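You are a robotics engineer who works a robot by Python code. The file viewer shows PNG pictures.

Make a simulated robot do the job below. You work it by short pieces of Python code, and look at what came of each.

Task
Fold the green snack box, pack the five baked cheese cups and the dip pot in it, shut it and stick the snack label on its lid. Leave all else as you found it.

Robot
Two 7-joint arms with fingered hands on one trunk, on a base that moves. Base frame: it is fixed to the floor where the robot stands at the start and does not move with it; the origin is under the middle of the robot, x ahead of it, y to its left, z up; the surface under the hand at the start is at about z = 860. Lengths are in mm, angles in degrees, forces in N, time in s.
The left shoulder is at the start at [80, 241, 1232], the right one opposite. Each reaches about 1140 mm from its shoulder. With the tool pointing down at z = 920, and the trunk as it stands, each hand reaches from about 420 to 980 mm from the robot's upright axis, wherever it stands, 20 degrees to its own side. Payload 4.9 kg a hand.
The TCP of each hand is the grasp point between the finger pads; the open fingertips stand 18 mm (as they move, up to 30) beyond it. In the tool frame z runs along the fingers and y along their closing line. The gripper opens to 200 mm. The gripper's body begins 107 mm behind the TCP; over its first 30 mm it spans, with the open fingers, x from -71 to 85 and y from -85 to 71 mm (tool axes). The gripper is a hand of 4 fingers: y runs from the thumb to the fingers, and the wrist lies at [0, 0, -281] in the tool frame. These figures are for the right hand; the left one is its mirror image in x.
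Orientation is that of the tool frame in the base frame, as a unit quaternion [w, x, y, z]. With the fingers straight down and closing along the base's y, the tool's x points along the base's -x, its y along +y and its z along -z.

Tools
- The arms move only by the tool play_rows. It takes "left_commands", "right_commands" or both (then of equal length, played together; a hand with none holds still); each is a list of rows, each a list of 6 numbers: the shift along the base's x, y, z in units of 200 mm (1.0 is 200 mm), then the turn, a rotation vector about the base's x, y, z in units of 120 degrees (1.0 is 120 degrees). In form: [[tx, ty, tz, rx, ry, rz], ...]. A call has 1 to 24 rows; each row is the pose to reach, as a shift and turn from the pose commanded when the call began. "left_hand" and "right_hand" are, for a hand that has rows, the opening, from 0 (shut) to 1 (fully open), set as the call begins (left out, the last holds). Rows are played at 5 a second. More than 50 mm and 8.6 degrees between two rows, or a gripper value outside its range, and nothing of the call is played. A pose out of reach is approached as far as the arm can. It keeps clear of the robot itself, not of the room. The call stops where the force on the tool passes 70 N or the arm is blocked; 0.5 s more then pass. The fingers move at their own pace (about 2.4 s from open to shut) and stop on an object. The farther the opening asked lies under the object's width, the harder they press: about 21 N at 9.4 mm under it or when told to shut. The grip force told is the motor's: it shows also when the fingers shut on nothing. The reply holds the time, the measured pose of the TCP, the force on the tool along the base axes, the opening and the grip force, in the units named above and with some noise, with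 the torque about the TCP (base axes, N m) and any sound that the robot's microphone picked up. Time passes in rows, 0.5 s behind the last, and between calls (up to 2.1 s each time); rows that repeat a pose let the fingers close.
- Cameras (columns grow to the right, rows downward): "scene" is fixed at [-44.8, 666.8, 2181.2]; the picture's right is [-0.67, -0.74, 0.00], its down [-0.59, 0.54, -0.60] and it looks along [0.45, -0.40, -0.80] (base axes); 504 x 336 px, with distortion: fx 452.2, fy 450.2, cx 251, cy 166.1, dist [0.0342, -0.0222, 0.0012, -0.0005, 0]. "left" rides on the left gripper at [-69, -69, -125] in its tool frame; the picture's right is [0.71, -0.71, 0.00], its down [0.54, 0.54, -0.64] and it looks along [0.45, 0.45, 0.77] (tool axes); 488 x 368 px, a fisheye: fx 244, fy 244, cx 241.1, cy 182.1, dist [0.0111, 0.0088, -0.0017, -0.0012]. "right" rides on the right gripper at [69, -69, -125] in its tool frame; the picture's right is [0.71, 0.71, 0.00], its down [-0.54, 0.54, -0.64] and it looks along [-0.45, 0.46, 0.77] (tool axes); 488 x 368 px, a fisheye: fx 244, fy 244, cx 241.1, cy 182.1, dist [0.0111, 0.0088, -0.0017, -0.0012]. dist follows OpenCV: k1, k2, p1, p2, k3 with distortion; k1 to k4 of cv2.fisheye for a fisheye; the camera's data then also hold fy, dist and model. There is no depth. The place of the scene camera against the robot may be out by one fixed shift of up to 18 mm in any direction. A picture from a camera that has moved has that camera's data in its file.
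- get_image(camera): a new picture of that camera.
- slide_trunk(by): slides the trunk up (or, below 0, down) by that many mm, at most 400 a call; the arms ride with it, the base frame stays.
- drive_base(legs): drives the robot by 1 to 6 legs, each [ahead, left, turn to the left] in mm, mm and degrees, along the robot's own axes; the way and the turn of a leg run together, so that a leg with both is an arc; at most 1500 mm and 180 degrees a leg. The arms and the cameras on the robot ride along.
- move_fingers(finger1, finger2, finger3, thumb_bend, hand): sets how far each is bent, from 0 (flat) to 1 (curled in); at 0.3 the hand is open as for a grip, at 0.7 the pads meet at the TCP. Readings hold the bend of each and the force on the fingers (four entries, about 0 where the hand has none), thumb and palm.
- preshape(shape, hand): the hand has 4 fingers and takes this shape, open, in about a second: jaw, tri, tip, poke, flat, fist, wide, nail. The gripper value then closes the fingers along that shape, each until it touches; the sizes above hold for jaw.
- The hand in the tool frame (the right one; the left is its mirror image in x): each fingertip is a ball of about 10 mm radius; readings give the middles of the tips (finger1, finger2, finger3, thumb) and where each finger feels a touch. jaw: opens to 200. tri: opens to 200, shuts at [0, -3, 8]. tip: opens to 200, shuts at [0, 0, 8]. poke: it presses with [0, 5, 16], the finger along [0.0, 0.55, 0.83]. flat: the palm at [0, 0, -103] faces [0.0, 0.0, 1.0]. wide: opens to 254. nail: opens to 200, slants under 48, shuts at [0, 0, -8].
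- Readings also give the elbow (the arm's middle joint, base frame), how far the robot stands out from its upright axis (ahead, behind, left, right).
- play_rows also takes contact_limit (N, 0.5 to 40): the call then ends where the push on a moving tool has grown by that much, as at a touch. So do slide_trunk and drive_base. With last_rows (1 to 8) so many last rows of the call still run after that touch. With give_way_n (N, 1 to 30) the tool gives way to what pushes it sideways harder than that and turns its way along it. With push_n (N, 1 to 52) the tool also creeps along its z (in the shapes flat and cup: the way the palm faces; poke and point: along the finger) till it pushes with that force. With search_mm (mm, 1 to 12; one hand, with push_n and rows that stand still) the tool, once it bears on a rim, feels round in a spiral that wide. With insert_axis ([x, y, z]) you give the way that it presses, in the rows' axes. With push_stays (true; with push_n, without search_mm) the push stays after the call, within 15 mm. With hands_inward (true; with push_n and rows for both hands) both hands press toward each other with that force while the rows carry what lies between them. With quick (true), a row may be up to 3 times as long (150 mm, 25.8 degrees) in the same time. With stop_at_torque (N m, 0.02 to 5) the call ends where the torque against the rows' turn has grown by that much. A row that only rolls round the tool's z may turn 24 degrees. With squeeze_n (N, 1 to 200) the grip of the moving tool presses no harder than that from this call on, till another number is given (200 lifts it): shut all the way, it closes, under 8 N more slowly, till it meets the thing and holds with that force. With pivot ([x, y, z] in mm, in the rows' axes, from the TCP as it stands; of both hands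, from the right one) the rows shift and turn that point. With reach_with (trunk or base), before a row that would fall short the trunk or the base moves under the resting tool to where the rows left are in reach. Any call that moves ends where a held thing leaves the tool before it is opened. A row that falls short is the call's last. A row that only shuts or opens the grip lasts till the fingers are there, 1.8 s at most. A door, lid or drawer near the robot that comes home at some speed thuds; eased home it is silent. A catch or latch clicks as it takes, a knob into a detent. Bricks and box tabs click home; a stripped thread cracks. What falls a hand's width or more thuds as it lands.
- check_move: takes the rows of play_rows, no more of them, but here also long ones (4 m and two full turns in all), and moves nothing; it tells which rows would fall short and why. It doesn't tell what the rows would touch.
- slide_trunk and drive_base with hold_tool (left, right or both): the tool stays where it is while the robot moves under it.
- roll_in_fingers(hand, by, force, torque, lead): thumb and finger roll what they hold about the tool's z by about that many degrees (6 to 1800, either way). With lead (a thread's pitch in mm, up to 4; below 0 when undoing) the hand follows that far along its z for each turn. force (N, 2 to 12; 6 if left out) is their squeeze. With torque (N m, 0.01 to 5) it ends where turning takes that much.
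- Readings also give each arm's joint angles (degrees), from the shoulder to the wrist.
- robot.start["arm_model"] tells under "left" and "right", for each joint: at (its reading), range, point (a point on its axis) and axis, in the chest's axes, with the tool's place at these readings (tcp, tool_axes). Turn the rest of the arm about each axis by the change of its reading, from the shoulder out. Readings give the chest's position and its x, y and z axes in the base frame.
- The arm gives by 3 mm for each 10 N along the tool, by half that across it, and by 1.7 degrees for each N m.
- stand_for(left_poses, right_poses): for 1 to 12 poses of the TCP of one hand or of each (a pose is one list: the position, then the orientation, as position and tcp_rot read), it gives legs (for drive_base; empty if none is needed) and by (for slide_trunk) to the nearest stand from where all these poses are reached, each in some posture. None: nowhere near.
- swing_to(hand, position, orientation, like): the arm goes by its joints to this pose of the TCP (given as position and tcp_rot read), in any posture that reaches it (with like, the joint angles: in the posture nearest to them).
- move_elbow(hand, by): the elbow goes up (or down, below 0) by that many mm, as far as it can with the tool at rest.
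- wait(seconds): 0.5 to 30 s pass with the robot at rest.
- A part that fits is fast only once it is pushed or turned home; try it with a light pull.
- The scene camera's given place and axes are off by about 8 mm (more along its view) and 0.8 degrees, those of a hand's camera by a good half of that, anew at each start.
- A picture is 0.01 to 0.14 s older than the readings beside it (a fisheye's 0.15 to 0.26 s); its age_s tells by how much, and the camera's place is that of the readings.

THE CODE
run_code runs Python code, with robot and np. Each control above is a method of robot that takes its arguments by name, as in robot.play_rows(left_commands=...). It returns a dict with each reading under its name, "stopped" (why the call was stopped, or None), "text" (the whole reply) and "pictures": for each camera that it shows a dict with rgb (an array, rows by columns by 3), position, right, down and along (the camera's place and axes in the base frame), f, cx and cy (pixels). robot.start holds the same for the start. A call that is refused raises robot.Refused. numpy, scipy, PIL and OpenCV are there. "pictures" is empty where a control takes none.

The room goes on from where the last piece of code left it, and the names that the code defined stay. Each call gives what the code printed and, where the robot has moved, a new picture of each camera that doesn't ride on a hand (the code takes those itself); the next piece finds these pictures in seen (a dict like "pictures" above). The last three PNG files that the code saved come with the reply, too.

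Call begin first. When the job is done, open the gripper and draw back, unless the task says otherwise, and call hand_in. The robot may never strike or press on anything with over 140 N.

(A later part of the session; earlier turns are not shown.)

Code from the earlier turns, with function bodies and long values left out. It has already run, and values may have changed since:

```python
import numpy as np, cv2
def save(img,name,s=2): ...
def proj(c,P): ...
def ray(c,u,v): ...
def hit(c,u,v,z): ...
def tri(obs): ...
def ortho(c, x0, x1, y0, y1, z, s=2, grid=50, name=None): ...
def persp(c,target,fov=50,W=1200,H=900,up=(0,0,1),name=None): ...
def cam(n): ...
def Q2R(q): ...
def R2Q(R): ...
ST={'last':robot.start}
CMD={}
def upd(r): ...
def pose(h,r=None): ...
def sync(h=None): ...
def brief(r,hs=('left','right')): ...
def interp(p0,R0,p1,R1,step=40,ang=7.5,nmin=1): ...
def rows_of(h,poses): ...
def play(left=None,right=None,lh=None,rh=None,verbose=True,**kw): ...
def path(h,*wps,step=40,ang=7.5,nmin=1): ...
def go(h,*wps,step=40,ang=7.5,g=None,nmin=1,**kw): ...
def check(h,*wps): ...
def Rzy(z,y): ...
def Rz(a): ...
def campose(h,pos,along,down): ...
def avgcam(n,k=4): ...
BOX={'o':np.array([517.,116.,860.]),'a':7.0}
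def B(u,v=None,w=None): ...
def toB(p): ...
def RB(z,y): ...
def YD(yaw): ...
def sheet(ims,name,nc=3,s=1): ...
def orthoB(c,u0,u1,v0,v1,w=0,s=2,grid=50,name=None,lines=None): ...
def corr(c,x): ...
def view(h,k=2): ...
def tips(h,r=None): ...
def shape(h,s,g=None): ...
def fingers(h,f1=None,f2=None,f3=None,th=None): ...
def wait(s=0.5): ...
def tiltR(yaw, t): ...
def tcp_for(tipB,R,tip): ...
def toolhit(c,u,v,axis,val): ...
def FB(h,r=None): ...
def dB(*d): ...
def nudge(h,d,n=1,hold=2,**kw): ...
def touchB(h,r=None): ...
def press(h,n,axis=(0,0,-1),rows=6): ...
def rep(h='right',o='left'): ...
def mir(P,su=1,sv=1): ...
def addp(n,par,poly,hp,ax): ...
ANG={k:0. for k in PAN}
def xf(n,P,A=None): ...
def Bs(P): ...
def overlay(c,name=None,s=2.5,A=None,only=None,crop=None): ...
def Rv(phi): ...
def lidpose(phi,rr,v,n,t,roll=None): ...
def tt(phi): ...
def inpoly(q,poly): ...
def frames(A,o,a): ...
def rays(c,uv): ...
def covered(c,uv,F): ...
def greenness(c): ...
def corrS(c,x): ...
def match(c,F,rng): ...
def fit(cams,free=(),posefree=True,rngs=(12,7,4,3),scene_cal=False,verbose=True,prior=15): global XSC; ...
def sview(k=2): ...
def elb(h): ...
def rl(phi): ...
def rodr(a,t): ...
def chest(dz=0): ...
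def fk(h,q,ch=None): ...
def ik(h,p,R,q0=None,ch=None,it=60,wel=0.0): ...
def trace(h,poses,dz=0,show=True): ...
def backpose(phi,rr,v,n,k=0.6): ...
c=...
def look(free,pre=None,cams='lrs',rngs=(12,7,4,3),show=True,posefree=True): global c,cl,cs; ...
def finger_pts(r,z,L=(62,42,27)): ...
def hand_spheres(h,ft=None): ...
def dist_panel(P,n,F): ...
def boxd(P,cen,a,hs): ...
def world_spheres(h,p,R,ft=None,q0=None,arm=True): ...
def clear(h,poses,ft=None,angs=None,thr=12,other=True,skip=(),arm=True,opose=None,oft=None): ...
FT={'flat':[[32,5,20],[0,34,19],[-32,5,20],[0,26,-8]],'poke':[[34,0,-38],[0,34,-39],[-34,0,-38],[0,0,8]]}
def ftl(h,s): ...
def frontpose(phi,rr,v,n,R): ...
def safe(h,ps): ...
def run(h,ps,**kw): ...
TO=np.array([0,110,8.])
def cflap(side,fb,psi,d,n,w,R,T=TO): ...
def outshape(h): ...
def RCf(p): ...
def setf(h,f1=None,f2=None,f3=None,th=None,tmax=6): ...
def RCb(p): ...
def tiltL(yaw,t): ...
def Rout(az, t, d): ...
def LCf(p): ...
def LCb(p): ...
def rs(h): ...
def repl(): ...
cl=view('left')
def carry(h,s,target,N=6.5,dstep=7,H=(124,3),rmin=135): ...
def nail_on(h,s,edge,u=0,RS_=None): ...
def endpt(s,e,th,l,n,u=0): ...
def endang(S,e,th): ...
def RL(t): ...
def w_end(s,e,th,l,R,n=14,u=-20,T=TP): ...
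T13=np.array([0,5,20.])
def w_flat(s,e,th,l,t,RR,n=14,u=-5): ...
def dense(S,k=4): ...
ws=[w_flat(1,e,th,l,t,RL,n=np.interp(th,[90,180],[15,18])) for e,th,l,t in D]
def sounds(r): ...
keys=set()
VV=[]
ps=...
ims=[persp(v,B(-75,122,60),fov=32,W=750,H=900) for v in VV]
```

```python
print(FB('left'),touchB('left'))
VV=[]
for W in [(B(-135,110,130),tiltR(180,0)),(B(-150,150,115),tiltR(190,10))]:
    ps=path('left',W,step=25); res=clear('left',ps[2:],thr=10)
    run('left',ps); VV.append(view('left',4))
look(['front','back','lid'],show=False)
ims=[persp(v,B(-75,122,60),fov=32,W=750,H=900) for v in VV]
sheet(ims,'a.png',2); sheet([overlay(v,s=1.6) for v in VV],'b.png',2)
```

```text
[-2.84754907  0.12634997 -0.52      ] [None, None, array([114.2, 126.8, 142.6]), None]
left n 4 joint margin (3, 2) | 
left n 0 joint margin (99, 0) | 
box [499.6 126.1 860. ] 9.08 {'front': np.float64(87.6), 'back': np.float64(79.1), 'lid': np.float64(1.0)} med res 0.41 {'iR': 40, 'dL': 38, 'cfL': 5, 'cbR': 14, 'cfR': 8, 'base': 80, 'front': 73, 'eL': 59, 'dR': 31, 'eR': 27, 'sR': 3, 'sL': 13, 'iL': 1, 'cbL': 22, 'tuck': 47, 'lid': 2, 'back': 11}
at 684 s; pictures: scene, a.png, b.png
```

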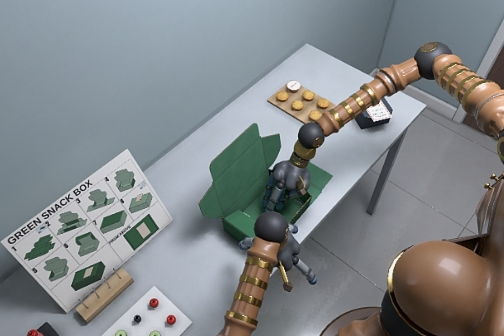

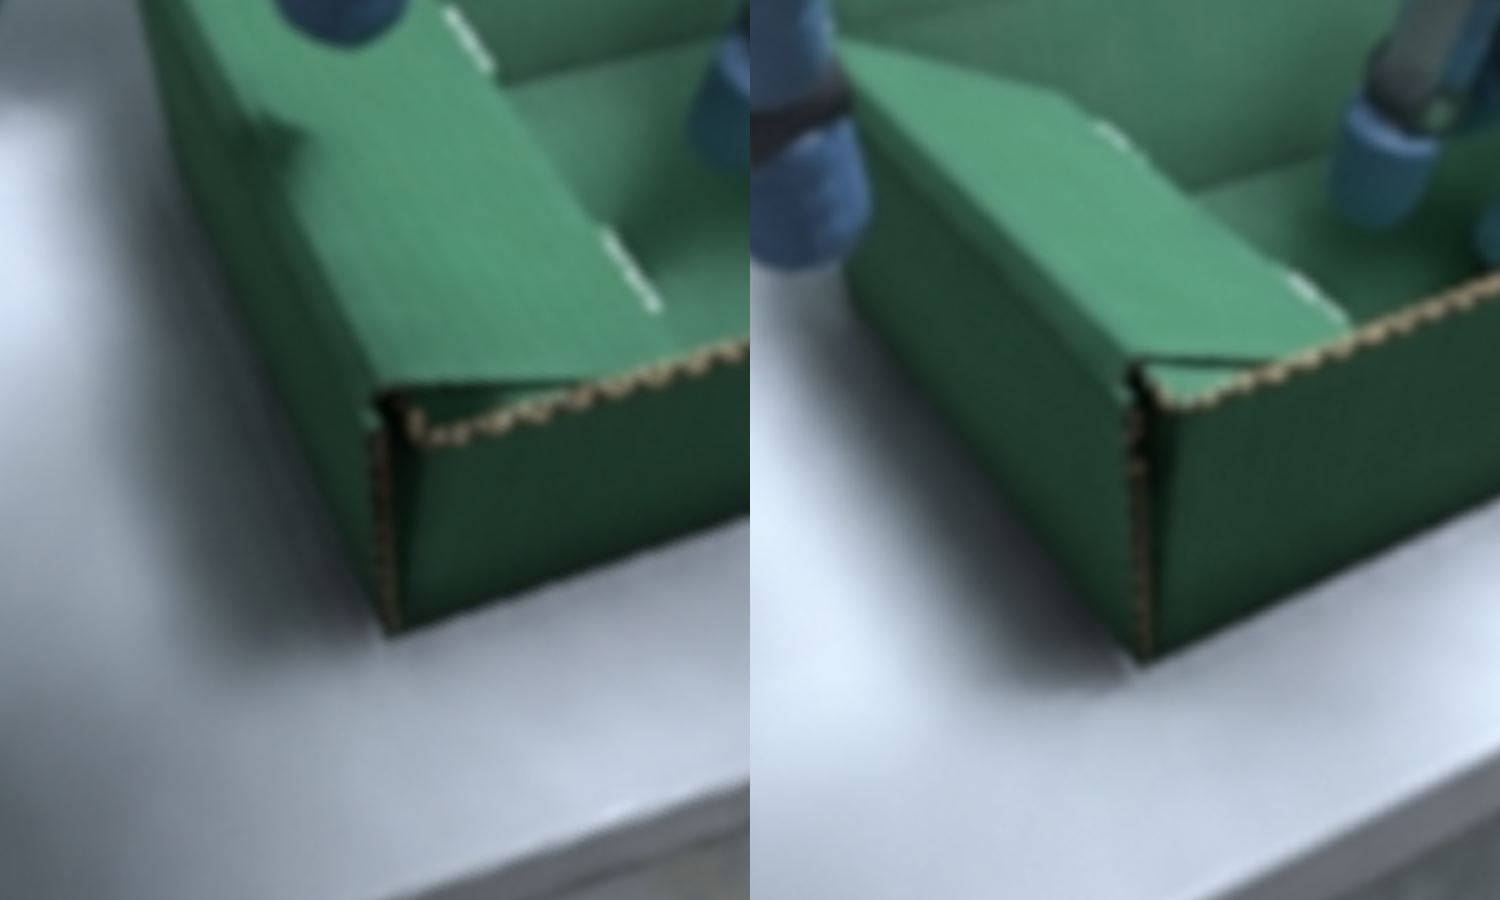

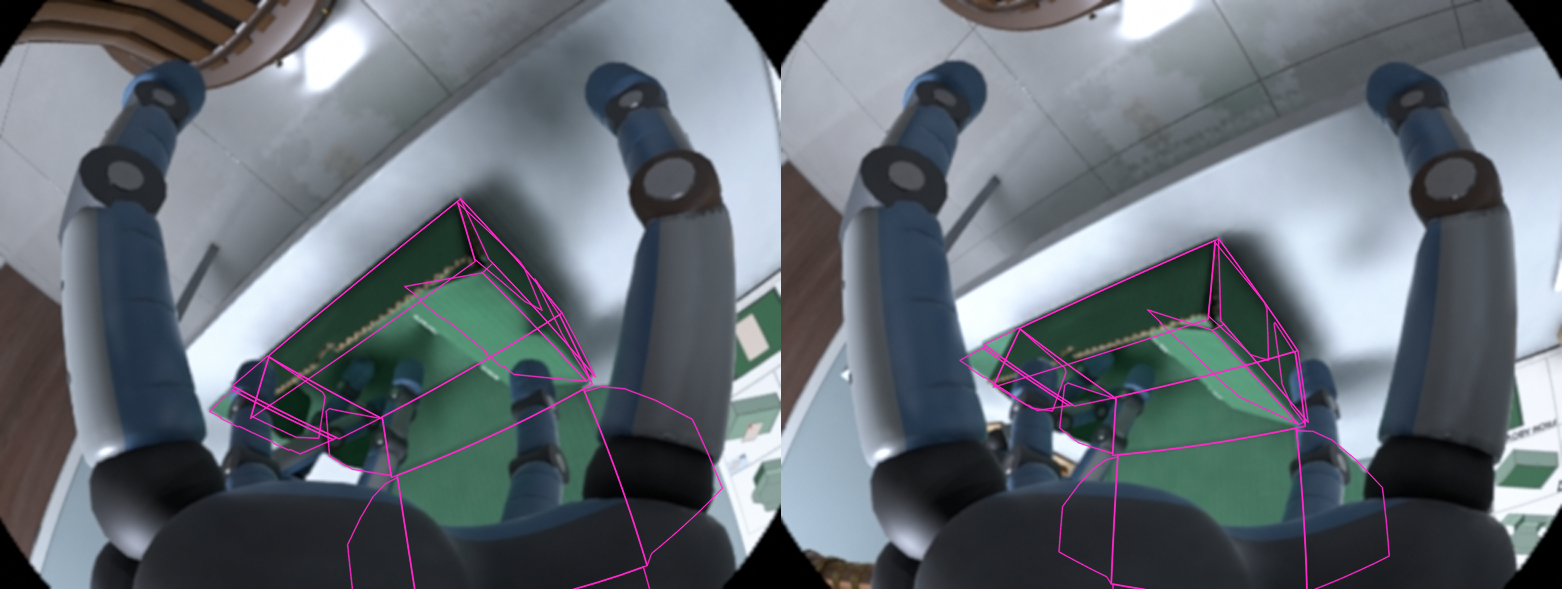

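```python
def pray(c,target,fov,W,H,x,y,up=(0,0,1)):
    a=np.asarray(target,float)-c['position'];a/=np.linalg.norm(a)
    r=np.cross(a,up);r/=np.linalg.norm(r);d=np.cross(a,r); f=W/2/np.tan(np.radians(fov/2))
    w=a*f+(x-W/2)*r+(y-H/2)*d; return w/np.linalg.norm(w)
def planeB(c,d,axis,val):
    o=toB(c['position']); d=Rz(-BOX['a']).apply(d); return o+d*(val-o[axis])/d[axis]
tg=B(-75,122,60)
for nm,pts,u in [('ridge',[(383,385),(385,355)],-78),('c1 top',[(366,415),(372,388)],-82),('wall foot',[(388,636),(395,665)],-83),('inner edge',[(590,380),(520,358)],-77)]:
    print(nm,[planeB(v,pray(v,tg,32,750,900,*p),0,u).round(1) for v,p in zip(VV,pts)])
for nm,pts,vv in [('front top',[(425,440),(415,405)],121)]:
    print(nm,[planeB(v,pray(v,tg,32,750,900,*p),1,vv).round(1) for v,p in zip(VV,pts)])
print([planeB(v,pray(v,tg,32,750,900,*p),0,-30).round(1) for v,p in zip(VV,[(605,232),(535,272)])])
```

```text
ridge [array([-78. , 121.7,  82.3]), array([-78. , 121.7,  85.1])]
c1 top [array([-82. , 126.3,  80.9]), array([-82. , 126.9,  82.4])]
wall foot [array([-83., 122.,   2.]), array([-83. , 121.7,   2.6])]
inner edge [array([-77. ,  79.1,  64. ]), array([-77. ,  89.6,  70.9])]
front top [array([-94.8, 121. ,  87.2]), array([-87.2, 121. ,  79.6])]
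[array([-30. ,  49.8,  50. ]), array([-30. ,  49.1,  50.1])]
at 684 s; pictures: none, as the robot has not moved
```

```python
look(['front','back','lid','eL'],dict(sL=55,iL=63,front=85,back=80),show=False)
run('left',path('left',(B(-80,260,170),tiltR(180,20))))
shape('left','flat'); wait(2.0); rs('left')
RP=RL(50)
WP=(tcp_for((-15,120,97),RP,T13),RP)
ps=path('left',(tcp_for((-15,150,140),RP,T13),RP),(tcp_for((-15,120,108),RP,T13),RP),step=25)
clear('left',ps+[WP],thr=12); run('left',ps)
R0=YD(0)
def w_out(s,e,th,l,n=14,u=0,R=None): R=R or YD(0); return (tcp_for(endpt(s,e,th,l,n,u),R,TO),R)
wo=[w_out(1,90,th,np.interp(th,[100,150,180],[62,60,58]),np.interp(th,[90,180],[15,16])) for th in np.arange(105,181,5)]
clear('right',wo,ft=FT['out'],angs=[endang('L',90,th) for th in np.arange(105,181,5)],opose=WP,thr=15);
```

```text
box [499.7 125.7 860. ] 9.09 {'front': np.float64(87.6), 'back': np.float64(79.1), 'lid': np.float64(1.0), 'eL': np.float64(84.7)} med res 0.41 {'iR': 41, 'dL': 38, 'cfL': 5, 'cbR': 15, 'cfR': 8, 'base': 80, 'front': 74, 'eL': 57, 'eR': 27, 'sR': 3, 'sL': 22, 'iL': 14, 'cbL': 22, 'tuck': 47, 'lid': 2, 'back': 11, 'dR': 30}
left n 8 joint margin (24, 0) | iL-f3T -4@7, sL-f3T -2@7, iL-f1T -1@7, sL-f1T 1@7, eL-f3T 7@7, sL-f3d 7@7, iL-f3d 8@7, sL-f1d 8@7, iL-f1d 9@7, eL-f1T 9@7, cbL-f3T 10@7, cfL-f1T 11@7
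right n 16 joint margin (28, 3) | iL-f2T -5@15, iL-f2d 1@15, other-f2p 1@15, eL-f2T 5@15, cfL-f2T 8@15, other-f2m 9@15, iL-f2m 9@15, cbL-f2T 11@15, eL-f2d 11@15, base-f1T 12@15, base-f2T 12@15, base-f3T 12@15, base-thT 12@15, cfL-f2d 14@15, table-f1T 14@15, table-f2T 14@15
at 693 s; pictures: scene
```

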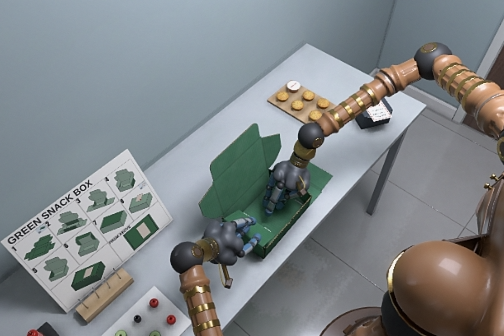

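```python
go('left',(tcp_for((-18,119.5,106),RP,T13),RP),verbose=False)
go('left',(tcp_for((-18,119.5,86),RP,T13),RP),step=2,contact_limit=3,verbose=False); print(tips('left').round(0),touchB('left'))
press('left',12); wait(0.8); print(tips('left').round(0),touchB('left'),FB('left'))
look(['front','back','lid','eL'],dict(sL=70,iL=55)); save(c['rgb'][0:200,290:488],'c.png',5)
```

```text
[[-51. 119.  93.]
 [-18.  99. 116.]
 [ 13. 119.  92.]
 [-19. 128. 129.]] [array([-51.5, 124.2,  84.7]), None, array([ 12.5, 123.7,  84.4]), None]
press left [ 0.4 -1.1  8.2] None [[-50.0, 119.0, 91.0], [-18.0, 100.0, 113.0], [13.0, 120.0, 91.0], [-19.0, 128.0, 127.0]]
[[-50. 118.  91.]
 [-18.  98. 114.]
 [ 13. 119.  90.]
 [-20. 127. 127.]] [array([-50.3, 121.8,  84. ]), None, array([ 12.8, 121.3,  82.8]), None] [-0.05147518 -2.72612368 12.16      ]
box [499.6 125.2 860. ] 9.33 {'front': np.float64(87.7), 'back': np.float64(80.5), 'lid': np.float64(0.1), 'eL': np.float64(83.8)} med res 0.43 {'sL': 20, 'iR': 29, 'cfL': 14, 'dL': 36, 'cbR': 13, 'cfR': 18, 'base': 102, 'front': 125, 'eL': 62, 'cbL': 12, 'back': 11, 'eR': 27, 'sR': 3, 'iL': 10, 'tuck': 47, 'lid': 2, 'dR': 30}
at 699 s; pictures: scene, a.png, b.png, c.png
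```

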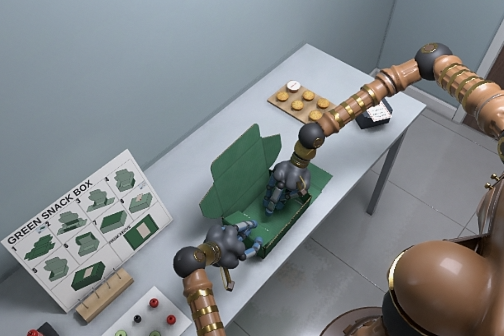

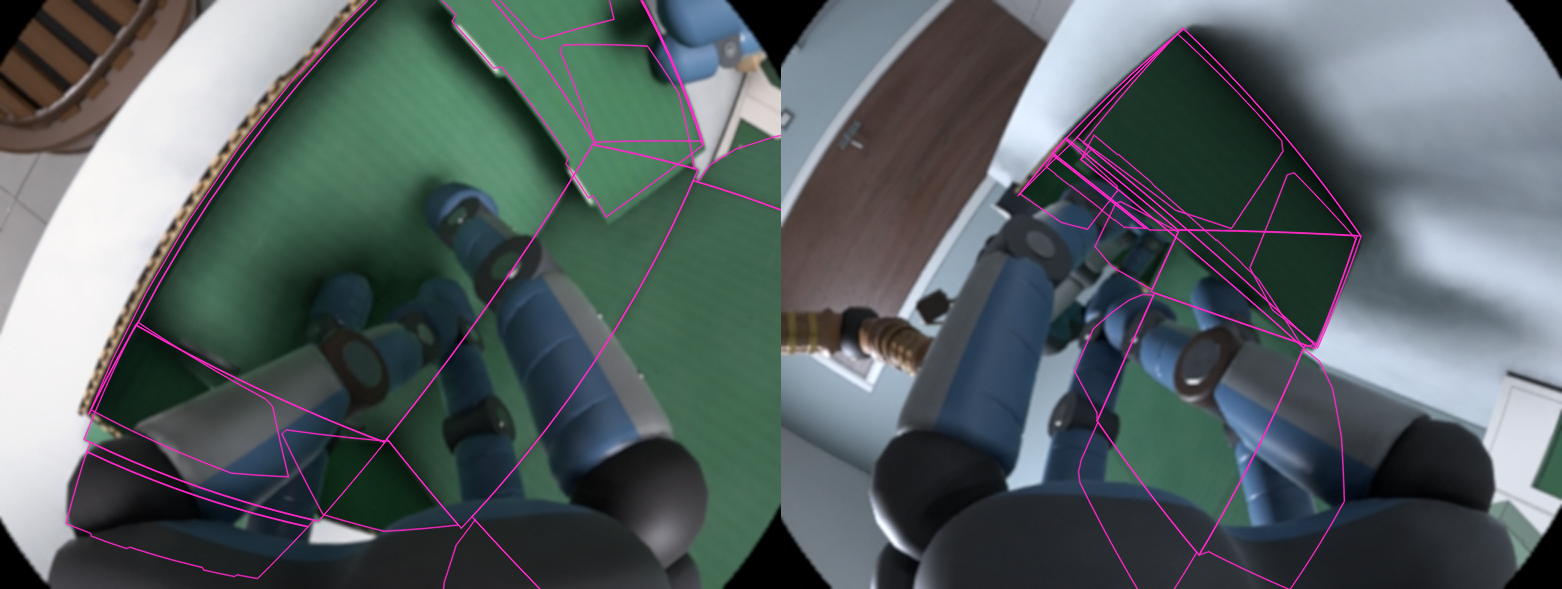

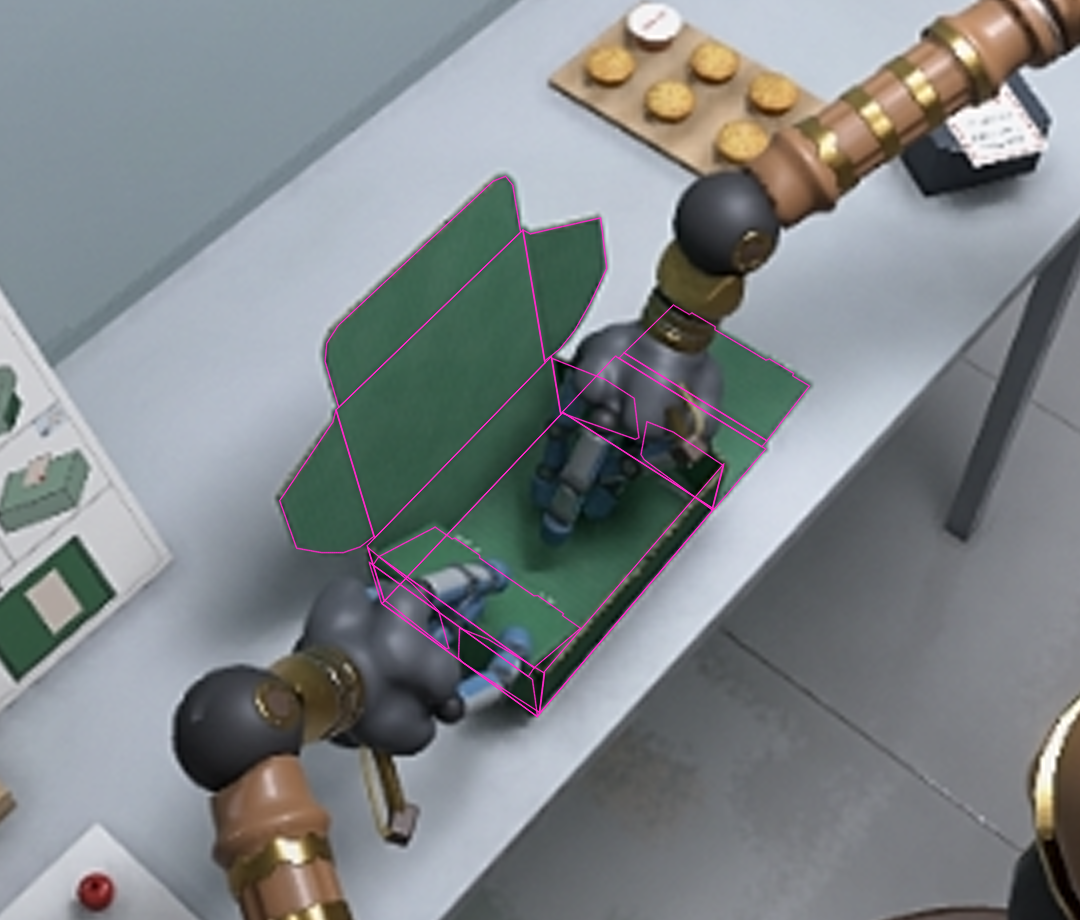

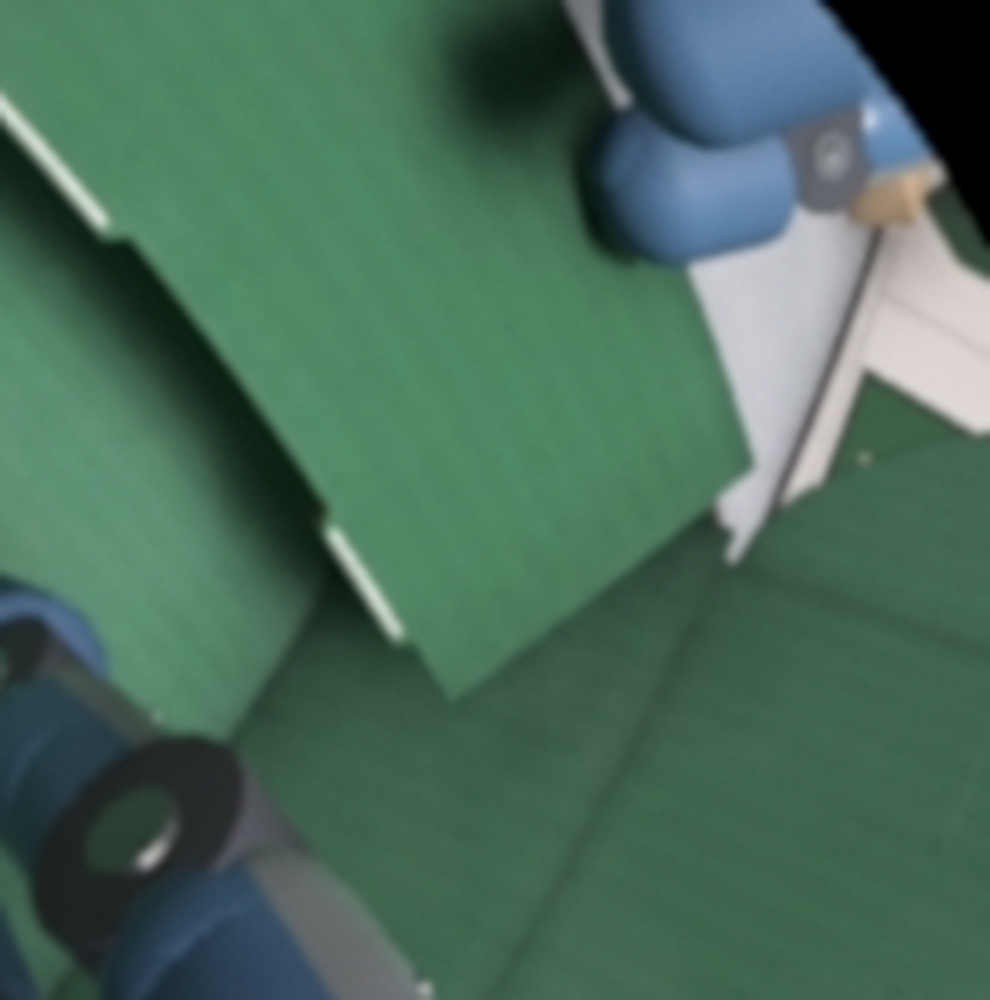

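```python
sync('right'); nudge('right',(0,0,25),n=3,hold=0); rs('right')
ps=path('right',(CMD['right'][0]+dB(0,-20,90),CMD['right'][1]),(B(0,-110,150),YD(-45)),(B(10,-110,130),YD(0)))
clear('right',ps); run('right',ps)
setf('right',0.65,0.3,0.65,0.65); rs('right')
ths=np.arange(100,181,5)
wo=[w_out(1,88,th,np.interp(th,[100,150,180],[62,60,57]),np.interp(th,[90,180],[15,17]),u=18) for th in ths]
pre=path('right',wo[0],step=20)
clear('right',pre+wo,angs=[{}]*len(pre)+[endang('L',88,th) for th in ths],thr=10)
run('right',pre); run('right',wo[:15]+[wo[14]]*2,contact_limit=7); print(tips('right')[1].round(0),FB('right').round(1),touchB('right'),'L',FB('left').round(1),touchB('left'))
```

```text
!! off by 8.6 right
right n 18 joint margin (28, 10) | 
right tips [[19.0, -0.0, 7.0], [1.0, 109.0, 8.0], [-45.0, 2.0, 21.0], [-0.0, -22.0, 8.0]]
right n 21 joint margin (29, 10) | iL-f2T -4@19, base-f3T 0@20, iL-f2d 2@20, table-f3T 3@20, other-f2m 4@20, eL-f2T 7@20, iL-f2m 9@20, cbL-f2T 9@20
[ 18. 101.  33.] [ 0.  -0.8 -0.4] [None, array([ 18.6, 111.3,  30. ]), None, None] L [-0.2 -0.6  1.6] [None, None, array([ 27.1, 161.2,  85.6]), None]
at 721 s; pictures: scene
```

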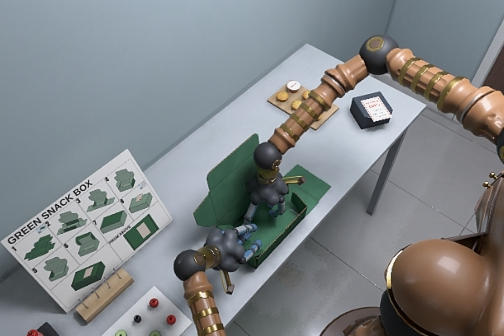

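```python
print(tips('left').round(0),tips('right').round(0))
BOX['o']=B(0,25,0); look(['front','back','eL'],dict(sL=70,iL=70),rngs=(20,14,8,5,3))
```

```text
[[-50. 123.  72.]
 [-16. 102.  95.]
 [ 15. 125.  70.]
 [-17. 131. 109.]] [[ -4. -11.  32.]
 [ 18. 101.  33.]
 [ 62. -11.  18.]
 [ 18. -33.  31.]]
box [485.1 162.4 860. ] 6.84 {'front': np.float64(90.2), 'back': np.float64(82.8), 'eL': np.float64(100.7)} med res 0.54 {'iR': 55, 'cfL': 9, 'cfR': 16, 'base': 98, 'front': 110, 'eL': 40, 'cbL': 19, 'back': 13, 'eR': 26, 'dR': 4, 'sR': 4, 'sL': 9, 'iL': 3, 'dL': 30, 'tuck': 47, 'lid': 3}
at 722 s; pictures: scene, a.png, b.png
```

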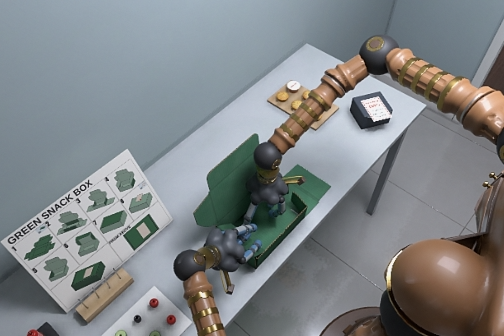

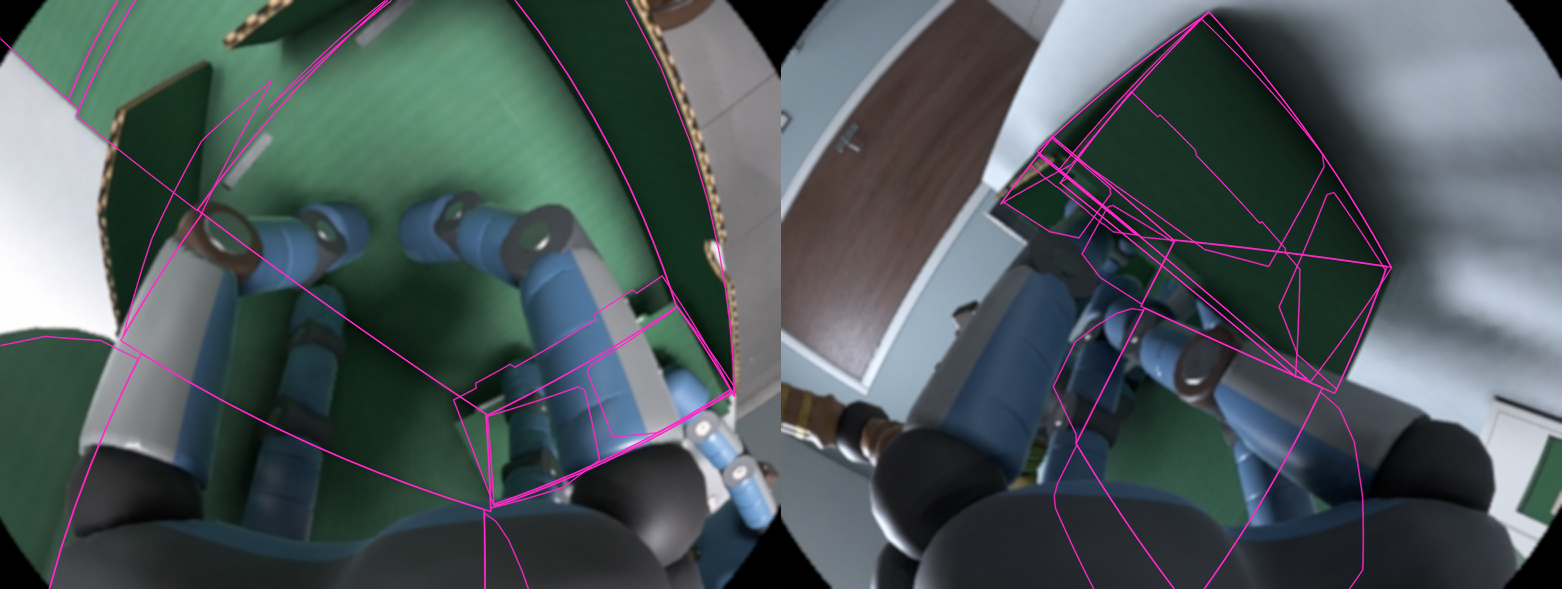

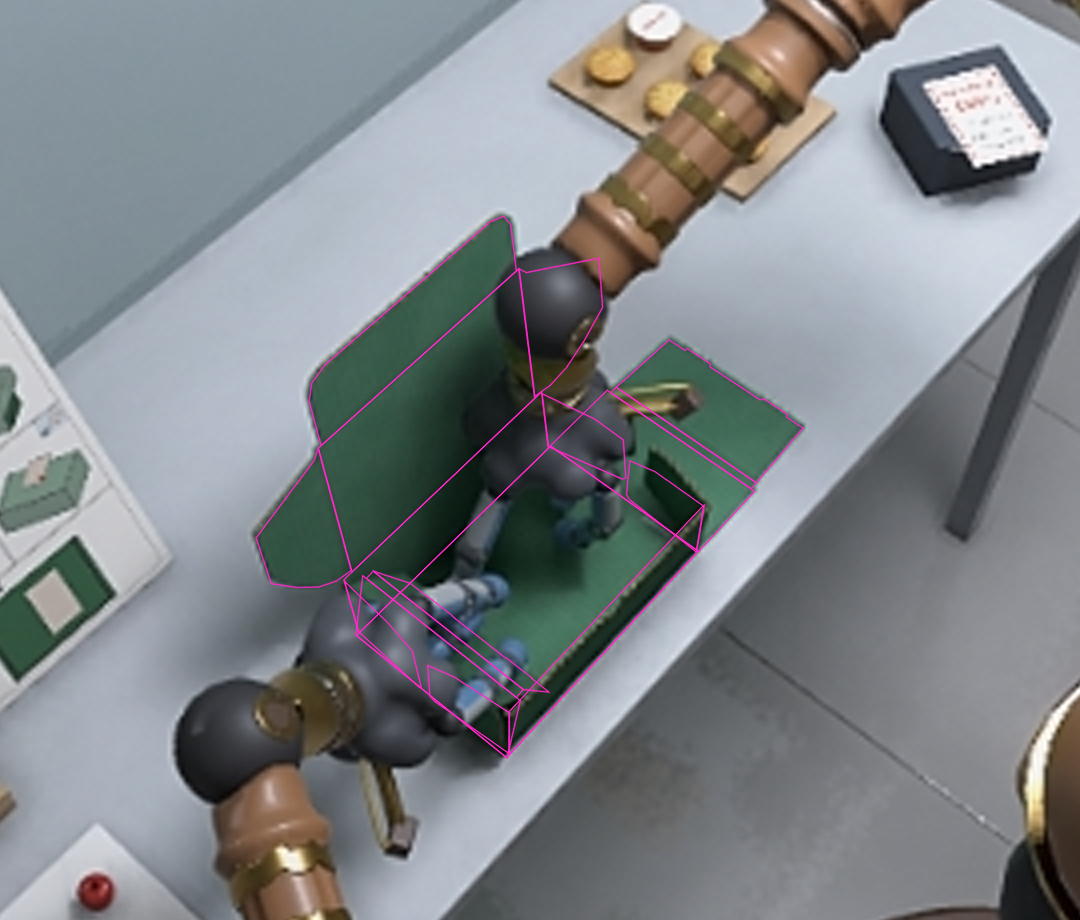

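```python
sync()
nudge('left',(0,8,25),n=4,hold=0); nudge('left',(0,60,50),n=3,hold=0); rs('left')
nudge('right',(0,-12,12),n=3,hold=0); nudge('right',(-10,-5,100),n=5,hold=0); rs('right')
print(tips('right').round(0))
look(['front','back','eL','cbR','cfR'],dict(eL=85,sL=60,iL=60,cbR=65,cfR=65,front=85,back=80),rngs=(16,10,6,4,3))
```

```text
[[ -5. -67. 142.]
 [ 13.  45. 141.]
 [ 61. -63. 129.]
 [ 18. -88. 142.]]
box [486.8 164.2 860. ] 6.62 {'front': np.float64(88.1), 'back': np.float64(83.4), 'eL': np.float64(86.7), 'cbR': np.float64(64.7), 'cfR': np.float64(62.7)} med res 0.44 {'iR': 60, 'cfL': 12, 'dL': 54, 'cbR': 13, 'cfR': 26, 'tuck': 56, 'front': 125, 'base': 101, 'eR': 30, 'eL': 58, 'lid': 5, 'back': 12, 'cbL': 17, 'dR': 26, 'sR': 3, 'sL': 13, 'iL': 6}
at 729 s; pictures: scene, a.png, b.png
```

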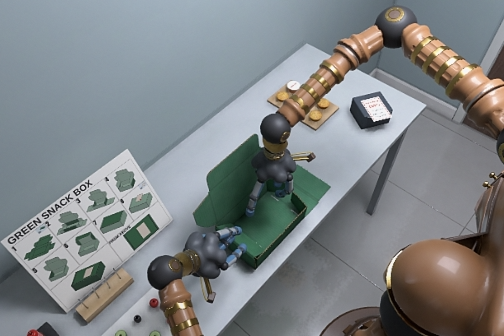

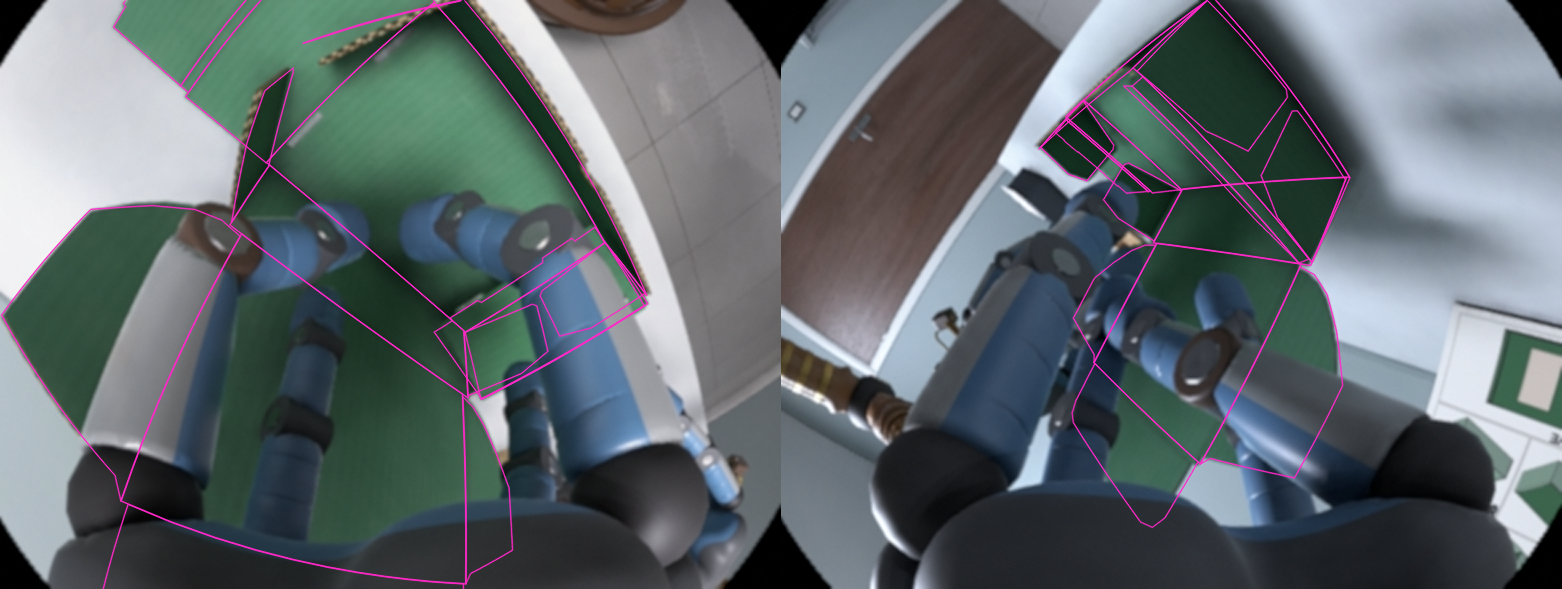

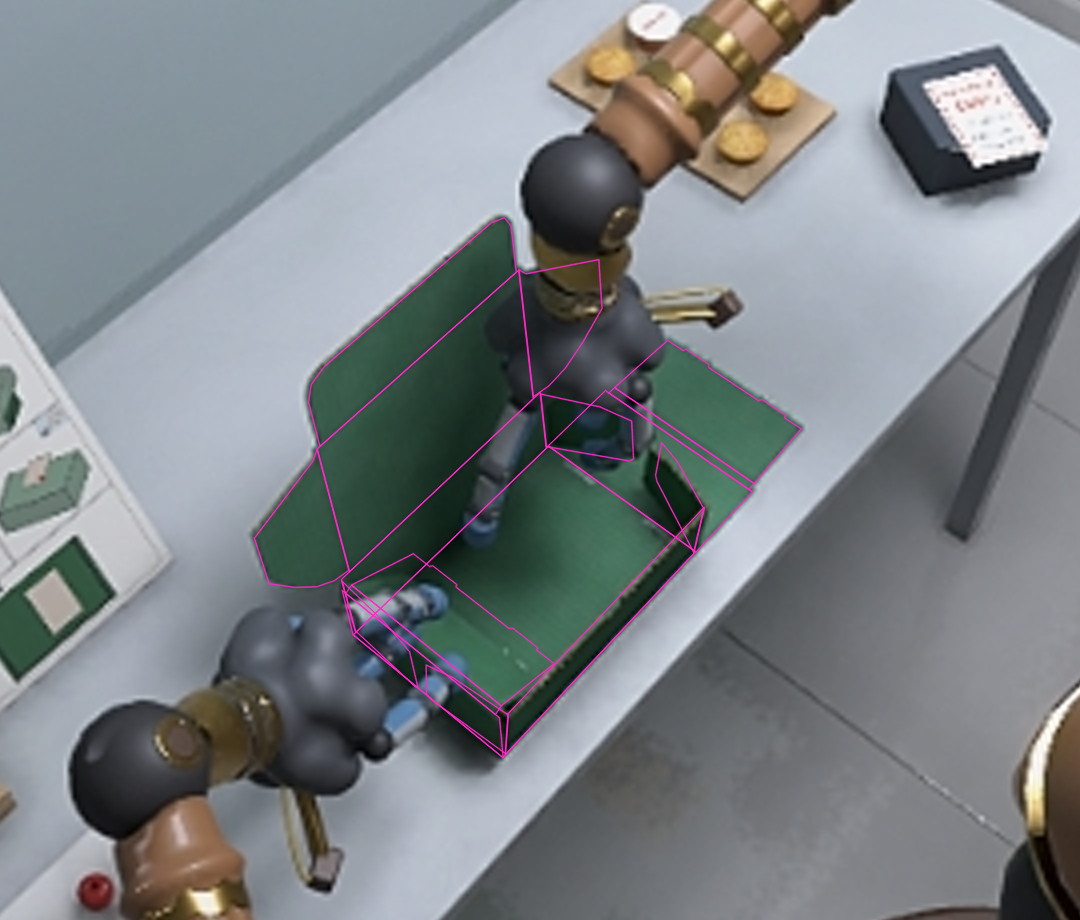

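```python
ANG.update(cfR=70,sL=75,iL=52)
run('right',path('right',(B(-30,-170,190),YD(-45))))
shape('right','flat'); wait(2.0); rs('right')
def hold(h,u=-8,v=55,N=22):
    s=-1 if h=='right' else 1; T=np.array([32*s,5,20.]); R=RB([0.05,-0.5*s,-0.865],[1,0,0])
    ps=path(h,(tcp_for((u,s*120,140),R,T),R),(tcp_for((u,s*v,100),R,T),R),(tcp_for((u,s*v,26),R,T),R))
    clear(h,ps); run(h,ps)
    go(h,(tcp_for((u,s*v,6),R,T),R),step=2,contact_limit=3,verbose=False); press(h,N)
hold('right',v=60)
ps=path('left',(B(-40,260,170),YD(135))); clear('left',ps); run('left',ps)
shape('left','jaw'); setf('left',0.3,0.65,0.65,0.3); rs('left')
TI=np.array([11,11,8.])
def w_pin(s,e,th,l,n,R,T,u=0): return (tcp_for(endpt(s,e,th,l,n,u),R,T),R)
ths=np.arange(100,181,5)
wp=[w_pin(1,89,th,np.interp(th,[100,150,180],[58,58,58]),np.interp(th,[90,180],[15,17]),YD(135),TI) for th in ths]
pre=path('left',(tcp_for((0,75,130),YD(135),TI),YD(135)),wp[0],step=25)
clear('left',pre+wp,angs=[{}]*len(pre)+[endang('L',88,max(th,127)) for th in ths],thr=12);
```

```text
right n 12 joint margin (26, 0) | 
press right [-0.7 -5.  15.5] None [[-9.0, -7.0, 37.0], [22.0, -35.0, 20.0], [-12.0, -54.0, 15.0], [12.0, -49.0, 46.0]]
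left n 10 joint margin (25, 7) | 
left tips [[-109.0, 0.0, 8.0], [0.0, 22.0, 8.0], [22.0, -0.0, 8.0], [-0.0, -116.0, 7.0]]
left n 27 joint margin (23, 0) | iL-f3T -4@24, iL-f2T -4@25, dL-thT 3@7, iL-f3d 4@26, iL-f2d 4@26, eL-f3T 6@26, dL-thd 7@8, eL-f2T 7@26, cfL-f2T 8@26, cbL-f3T 9@26, dL-thm 11@14, base-f3T 12@26
at 751 s; pictures: scene
```

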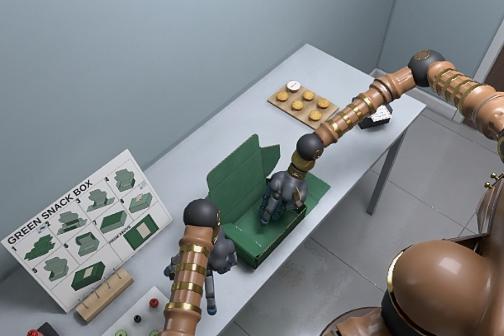

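```python
wp=[w_pin(1,89,th,58,np.interp(th,[90,180],[15,17]),YD(135),TI,u=-8) for th in ths]
pre=path('left',(tcp_for((-12,75,130),YD(135),TI),YD(135)),wp[0],step=25)
run('left',pre); r=run('left',wp+[wp[-1]]*2,contact_limit=8); print(tips('left').round(0),FB('left').round(1),touchB('left'),sounds(r))
for b in (0.5,0.6):
    r=fingers('left',f1=b,th=b); print(sounds(r))
r=wait(1); print(tips('left').round(0),FB('left').round(1),r['left_finger forces'])
look(['eL','front','back'],dict(eL=88,sL=88,iL=90)); save(c['rgb'][0:200,290:488],'c.png',5)
```

```text
[[-85. 199.  24.]
 [-23. 105.  25.]
 [  6. 106.  24.]
 [ 74. 204.  26.]] [-0.3 -1.1  0.3] [None, array([-24.1, 115.2,  23.7]), array([  6.3, 114.4,  24.7]), None] []
[]
[]
[[-31. 148.  22.]
 [-24. 108.  23.]
 [  9. 107.  24.]
 [ 19. 148.  24.]] [-0.2 -1.7  0.1] [0.0, 1.0, 0.7, 0.1, 0.0, 0.0]
box [489.5 163.9 860. ] 6.63 {'eL': np.float64(92.7), 'front': np.float64(86.7), 'back': np.float64(84.7)} med res 0.44 {'iR': 27, 'dL': 35, 'cfL': 14, 'base': 83, 'front': 105, 'eL': 34, 'sL': 9, 'cbR': 6, 'cfR': 12, 'cbL': 5, 'eR': 21, 'tuck': 47, 'lid': 3, 'back': 1, 'dR': 29, 'sR': 1}
at 763 s; pictures: scene, a.png, b.png, c.png
```

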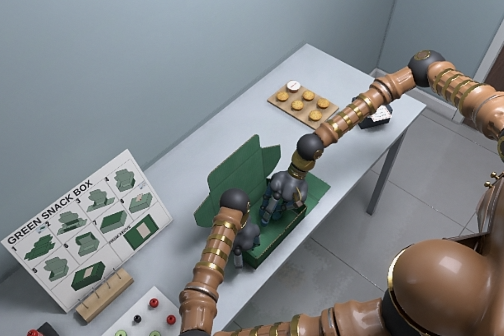

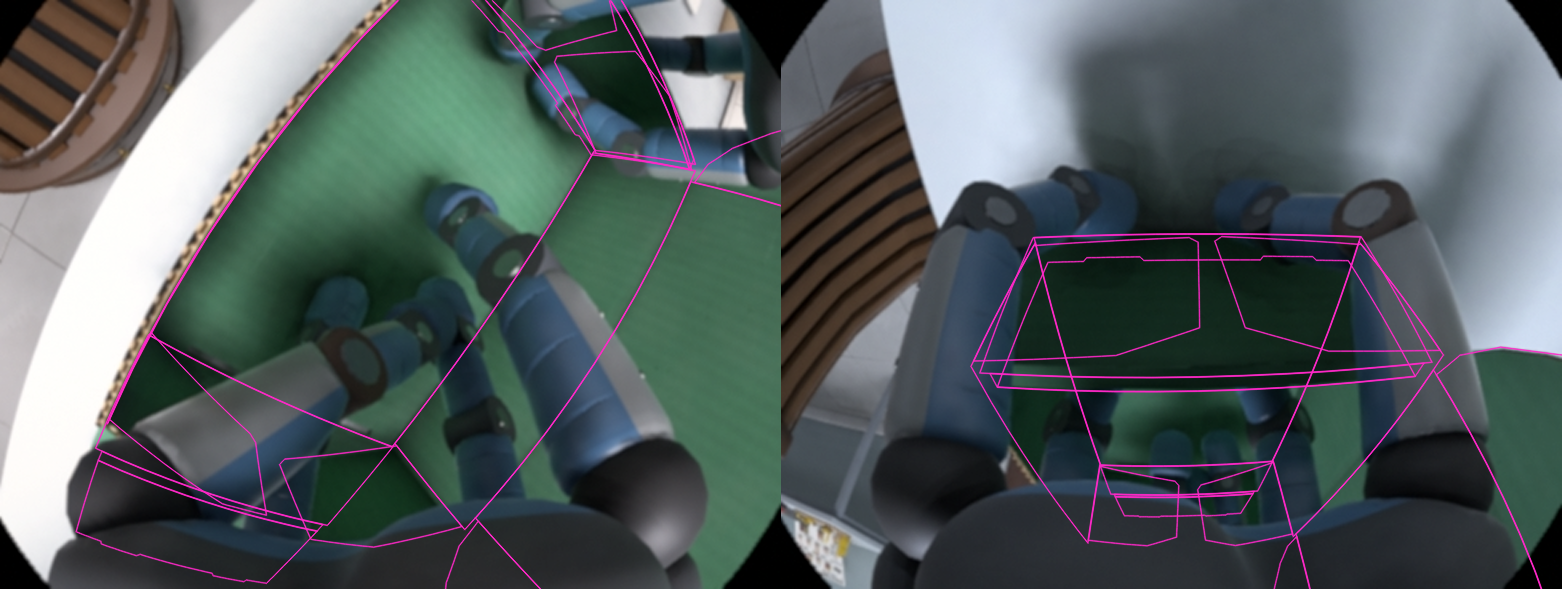

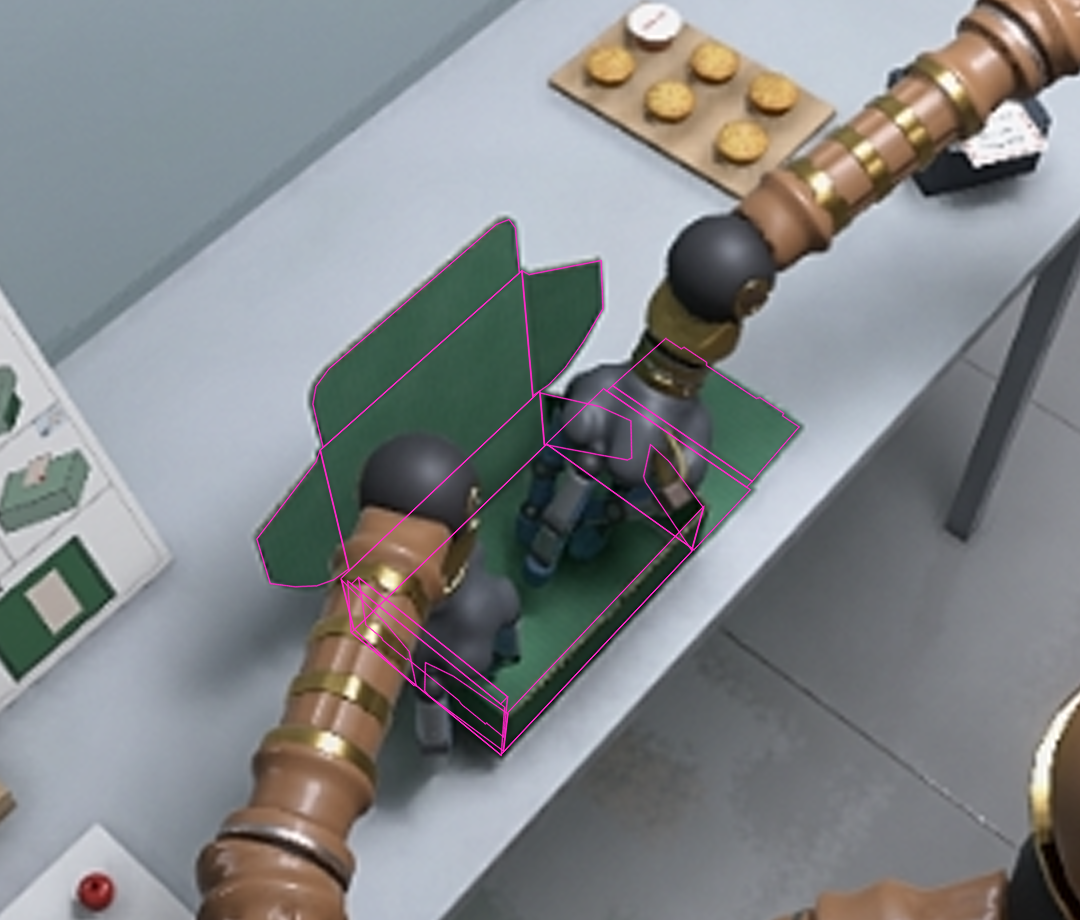

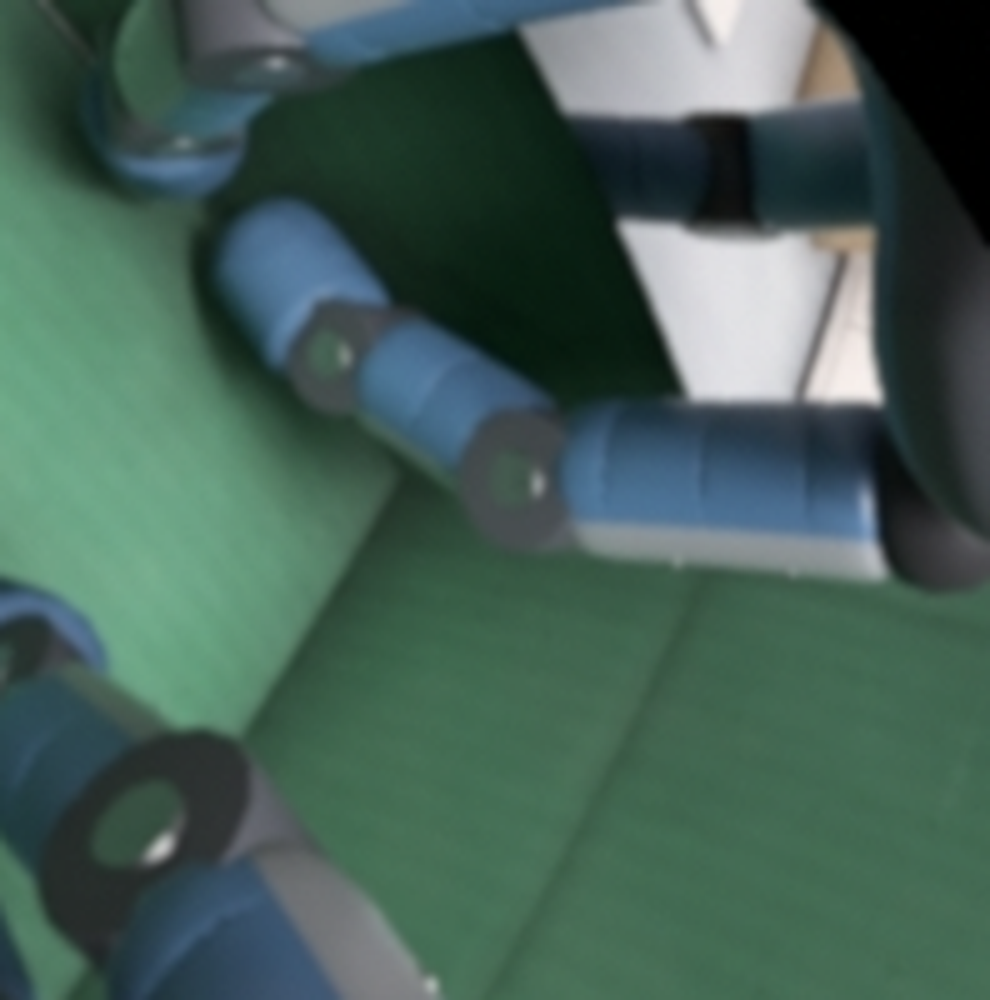

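```python
for sq in (8,20):
    r=play(left=[CMD['left']]*10,lh=0.0,squeeze_n=sq,verbose=False)
    print(sq,tips('left').round(0).tolist(),FB('left').round(1),r['left_finger forces'],r['left_gripper_force'],touchB('left'),sounds(r))
```

```text
8 [[-20.0, 136.0, 23.0], [-22.0, 111.0, 24.0], [1.0, 111.0, 24.0], [1.0, 136.0, 24.0]] [ 0.1 -0.5  0.1] [5.0, 4.4, 4.7, 0.0, 3.8, 0.1] 5.7 [array([-20.3, 127.7,  23.2]), array([-21.9, 118.3,  24.1]), array([  1. , 118.3,  23.7]), array([  0.6, 127.3,  23.7])] []
20 [[-20.0, 135.0, 23.0], [-21.0, 111.0, 24.0], [1.0, 112.0, 23.0], [1.0, 135.0, 24.0]] [ 0.1 -0.5 -0. ] [11.9, 12.0, 12.6, 0.0, 11.3, 0.0] 15.9 [array([-19.4, 127.8,  23.5]), array([-22.4, 118.9,  22.8]), array([ -0. , 118.7,  24. ]), array([  0.8, 128.1,  23.4])] []
at 769 s; pictures: scene
```

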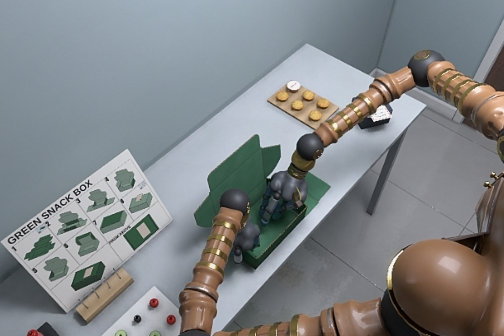

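```python
for i in range(6):
    r=nudge('left',(0,0,-1.5),n=2); print(tips('left')[[1,3]].round(0).tolist(),FB('left').round(1),r['left_finger forces'],sounds(r))
    if r['stopped'] or FB('left')[2]>30 or sounds(r): break
look(['front','back'],dict(eL=90,sL=90,iL=90)); save(c['rgb'][0:200,290:488],'c.png',5)
```

```text
[[-22.0, 110.0, 24.0], [-0.0, 135.0, 25.0]] [ 0.7  0.9 -0.2] [13.7, 12.5, 12.9, 0.0, 13.5, 0.0] []
[[-22.0, 110.0, 24.0], [-0.0, 135.0, 24.0]] [0.8 1.2 0.5] [15.5, 14.1, 14.6, 0.0, 15.0, 0.1] []
[[-21.0, 110.0, 24.0], [-1.0, 133.0, 24.0]] [0.2 2.1 3.1] [19.8, 18.3, 19.4, 0.1, 20.1, 0.0] []
[[-21.0, 111.0, 24.0], [-0.0, 133.0, 23.0]] [-0.4  0.6  8. ] [20.5, 20.1, 20.8, 0.1, 21.3, 0.0] []
[[-21.0, 111.0, 24.0], [-0.0, 133.0, 23.0]] [-0.7  1.4 11.7] [21.0, 20.6, 21.3, 0.1, 22.2, 0.0] []
[[-21.0, 111.0, 23.0], [-1.0, 132.0, 25.0]] [-0.7  1.2 13.9] [21.8, 21.5, 22.0, 0.0, 23.7, 0.0] []
box [490.5 163.  860. ] 6.66 {'front': np.float64(86.6), 'back': np.float64(84.8)} med res 0.5 {'front': 100, 'dL': 37, 'sL': 8, 'cbR': 6, 'cfR': 12, 'base': 72, 'eL': 19, 'eR': 22, 'iR': 25, 'cfL': 11, 'tuck': 47, 'lid': 3, 'back': 1, 'dR': 29, 'sR': 1}
at 778 s; pictures: scene, a.png, b.png, c.png
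```

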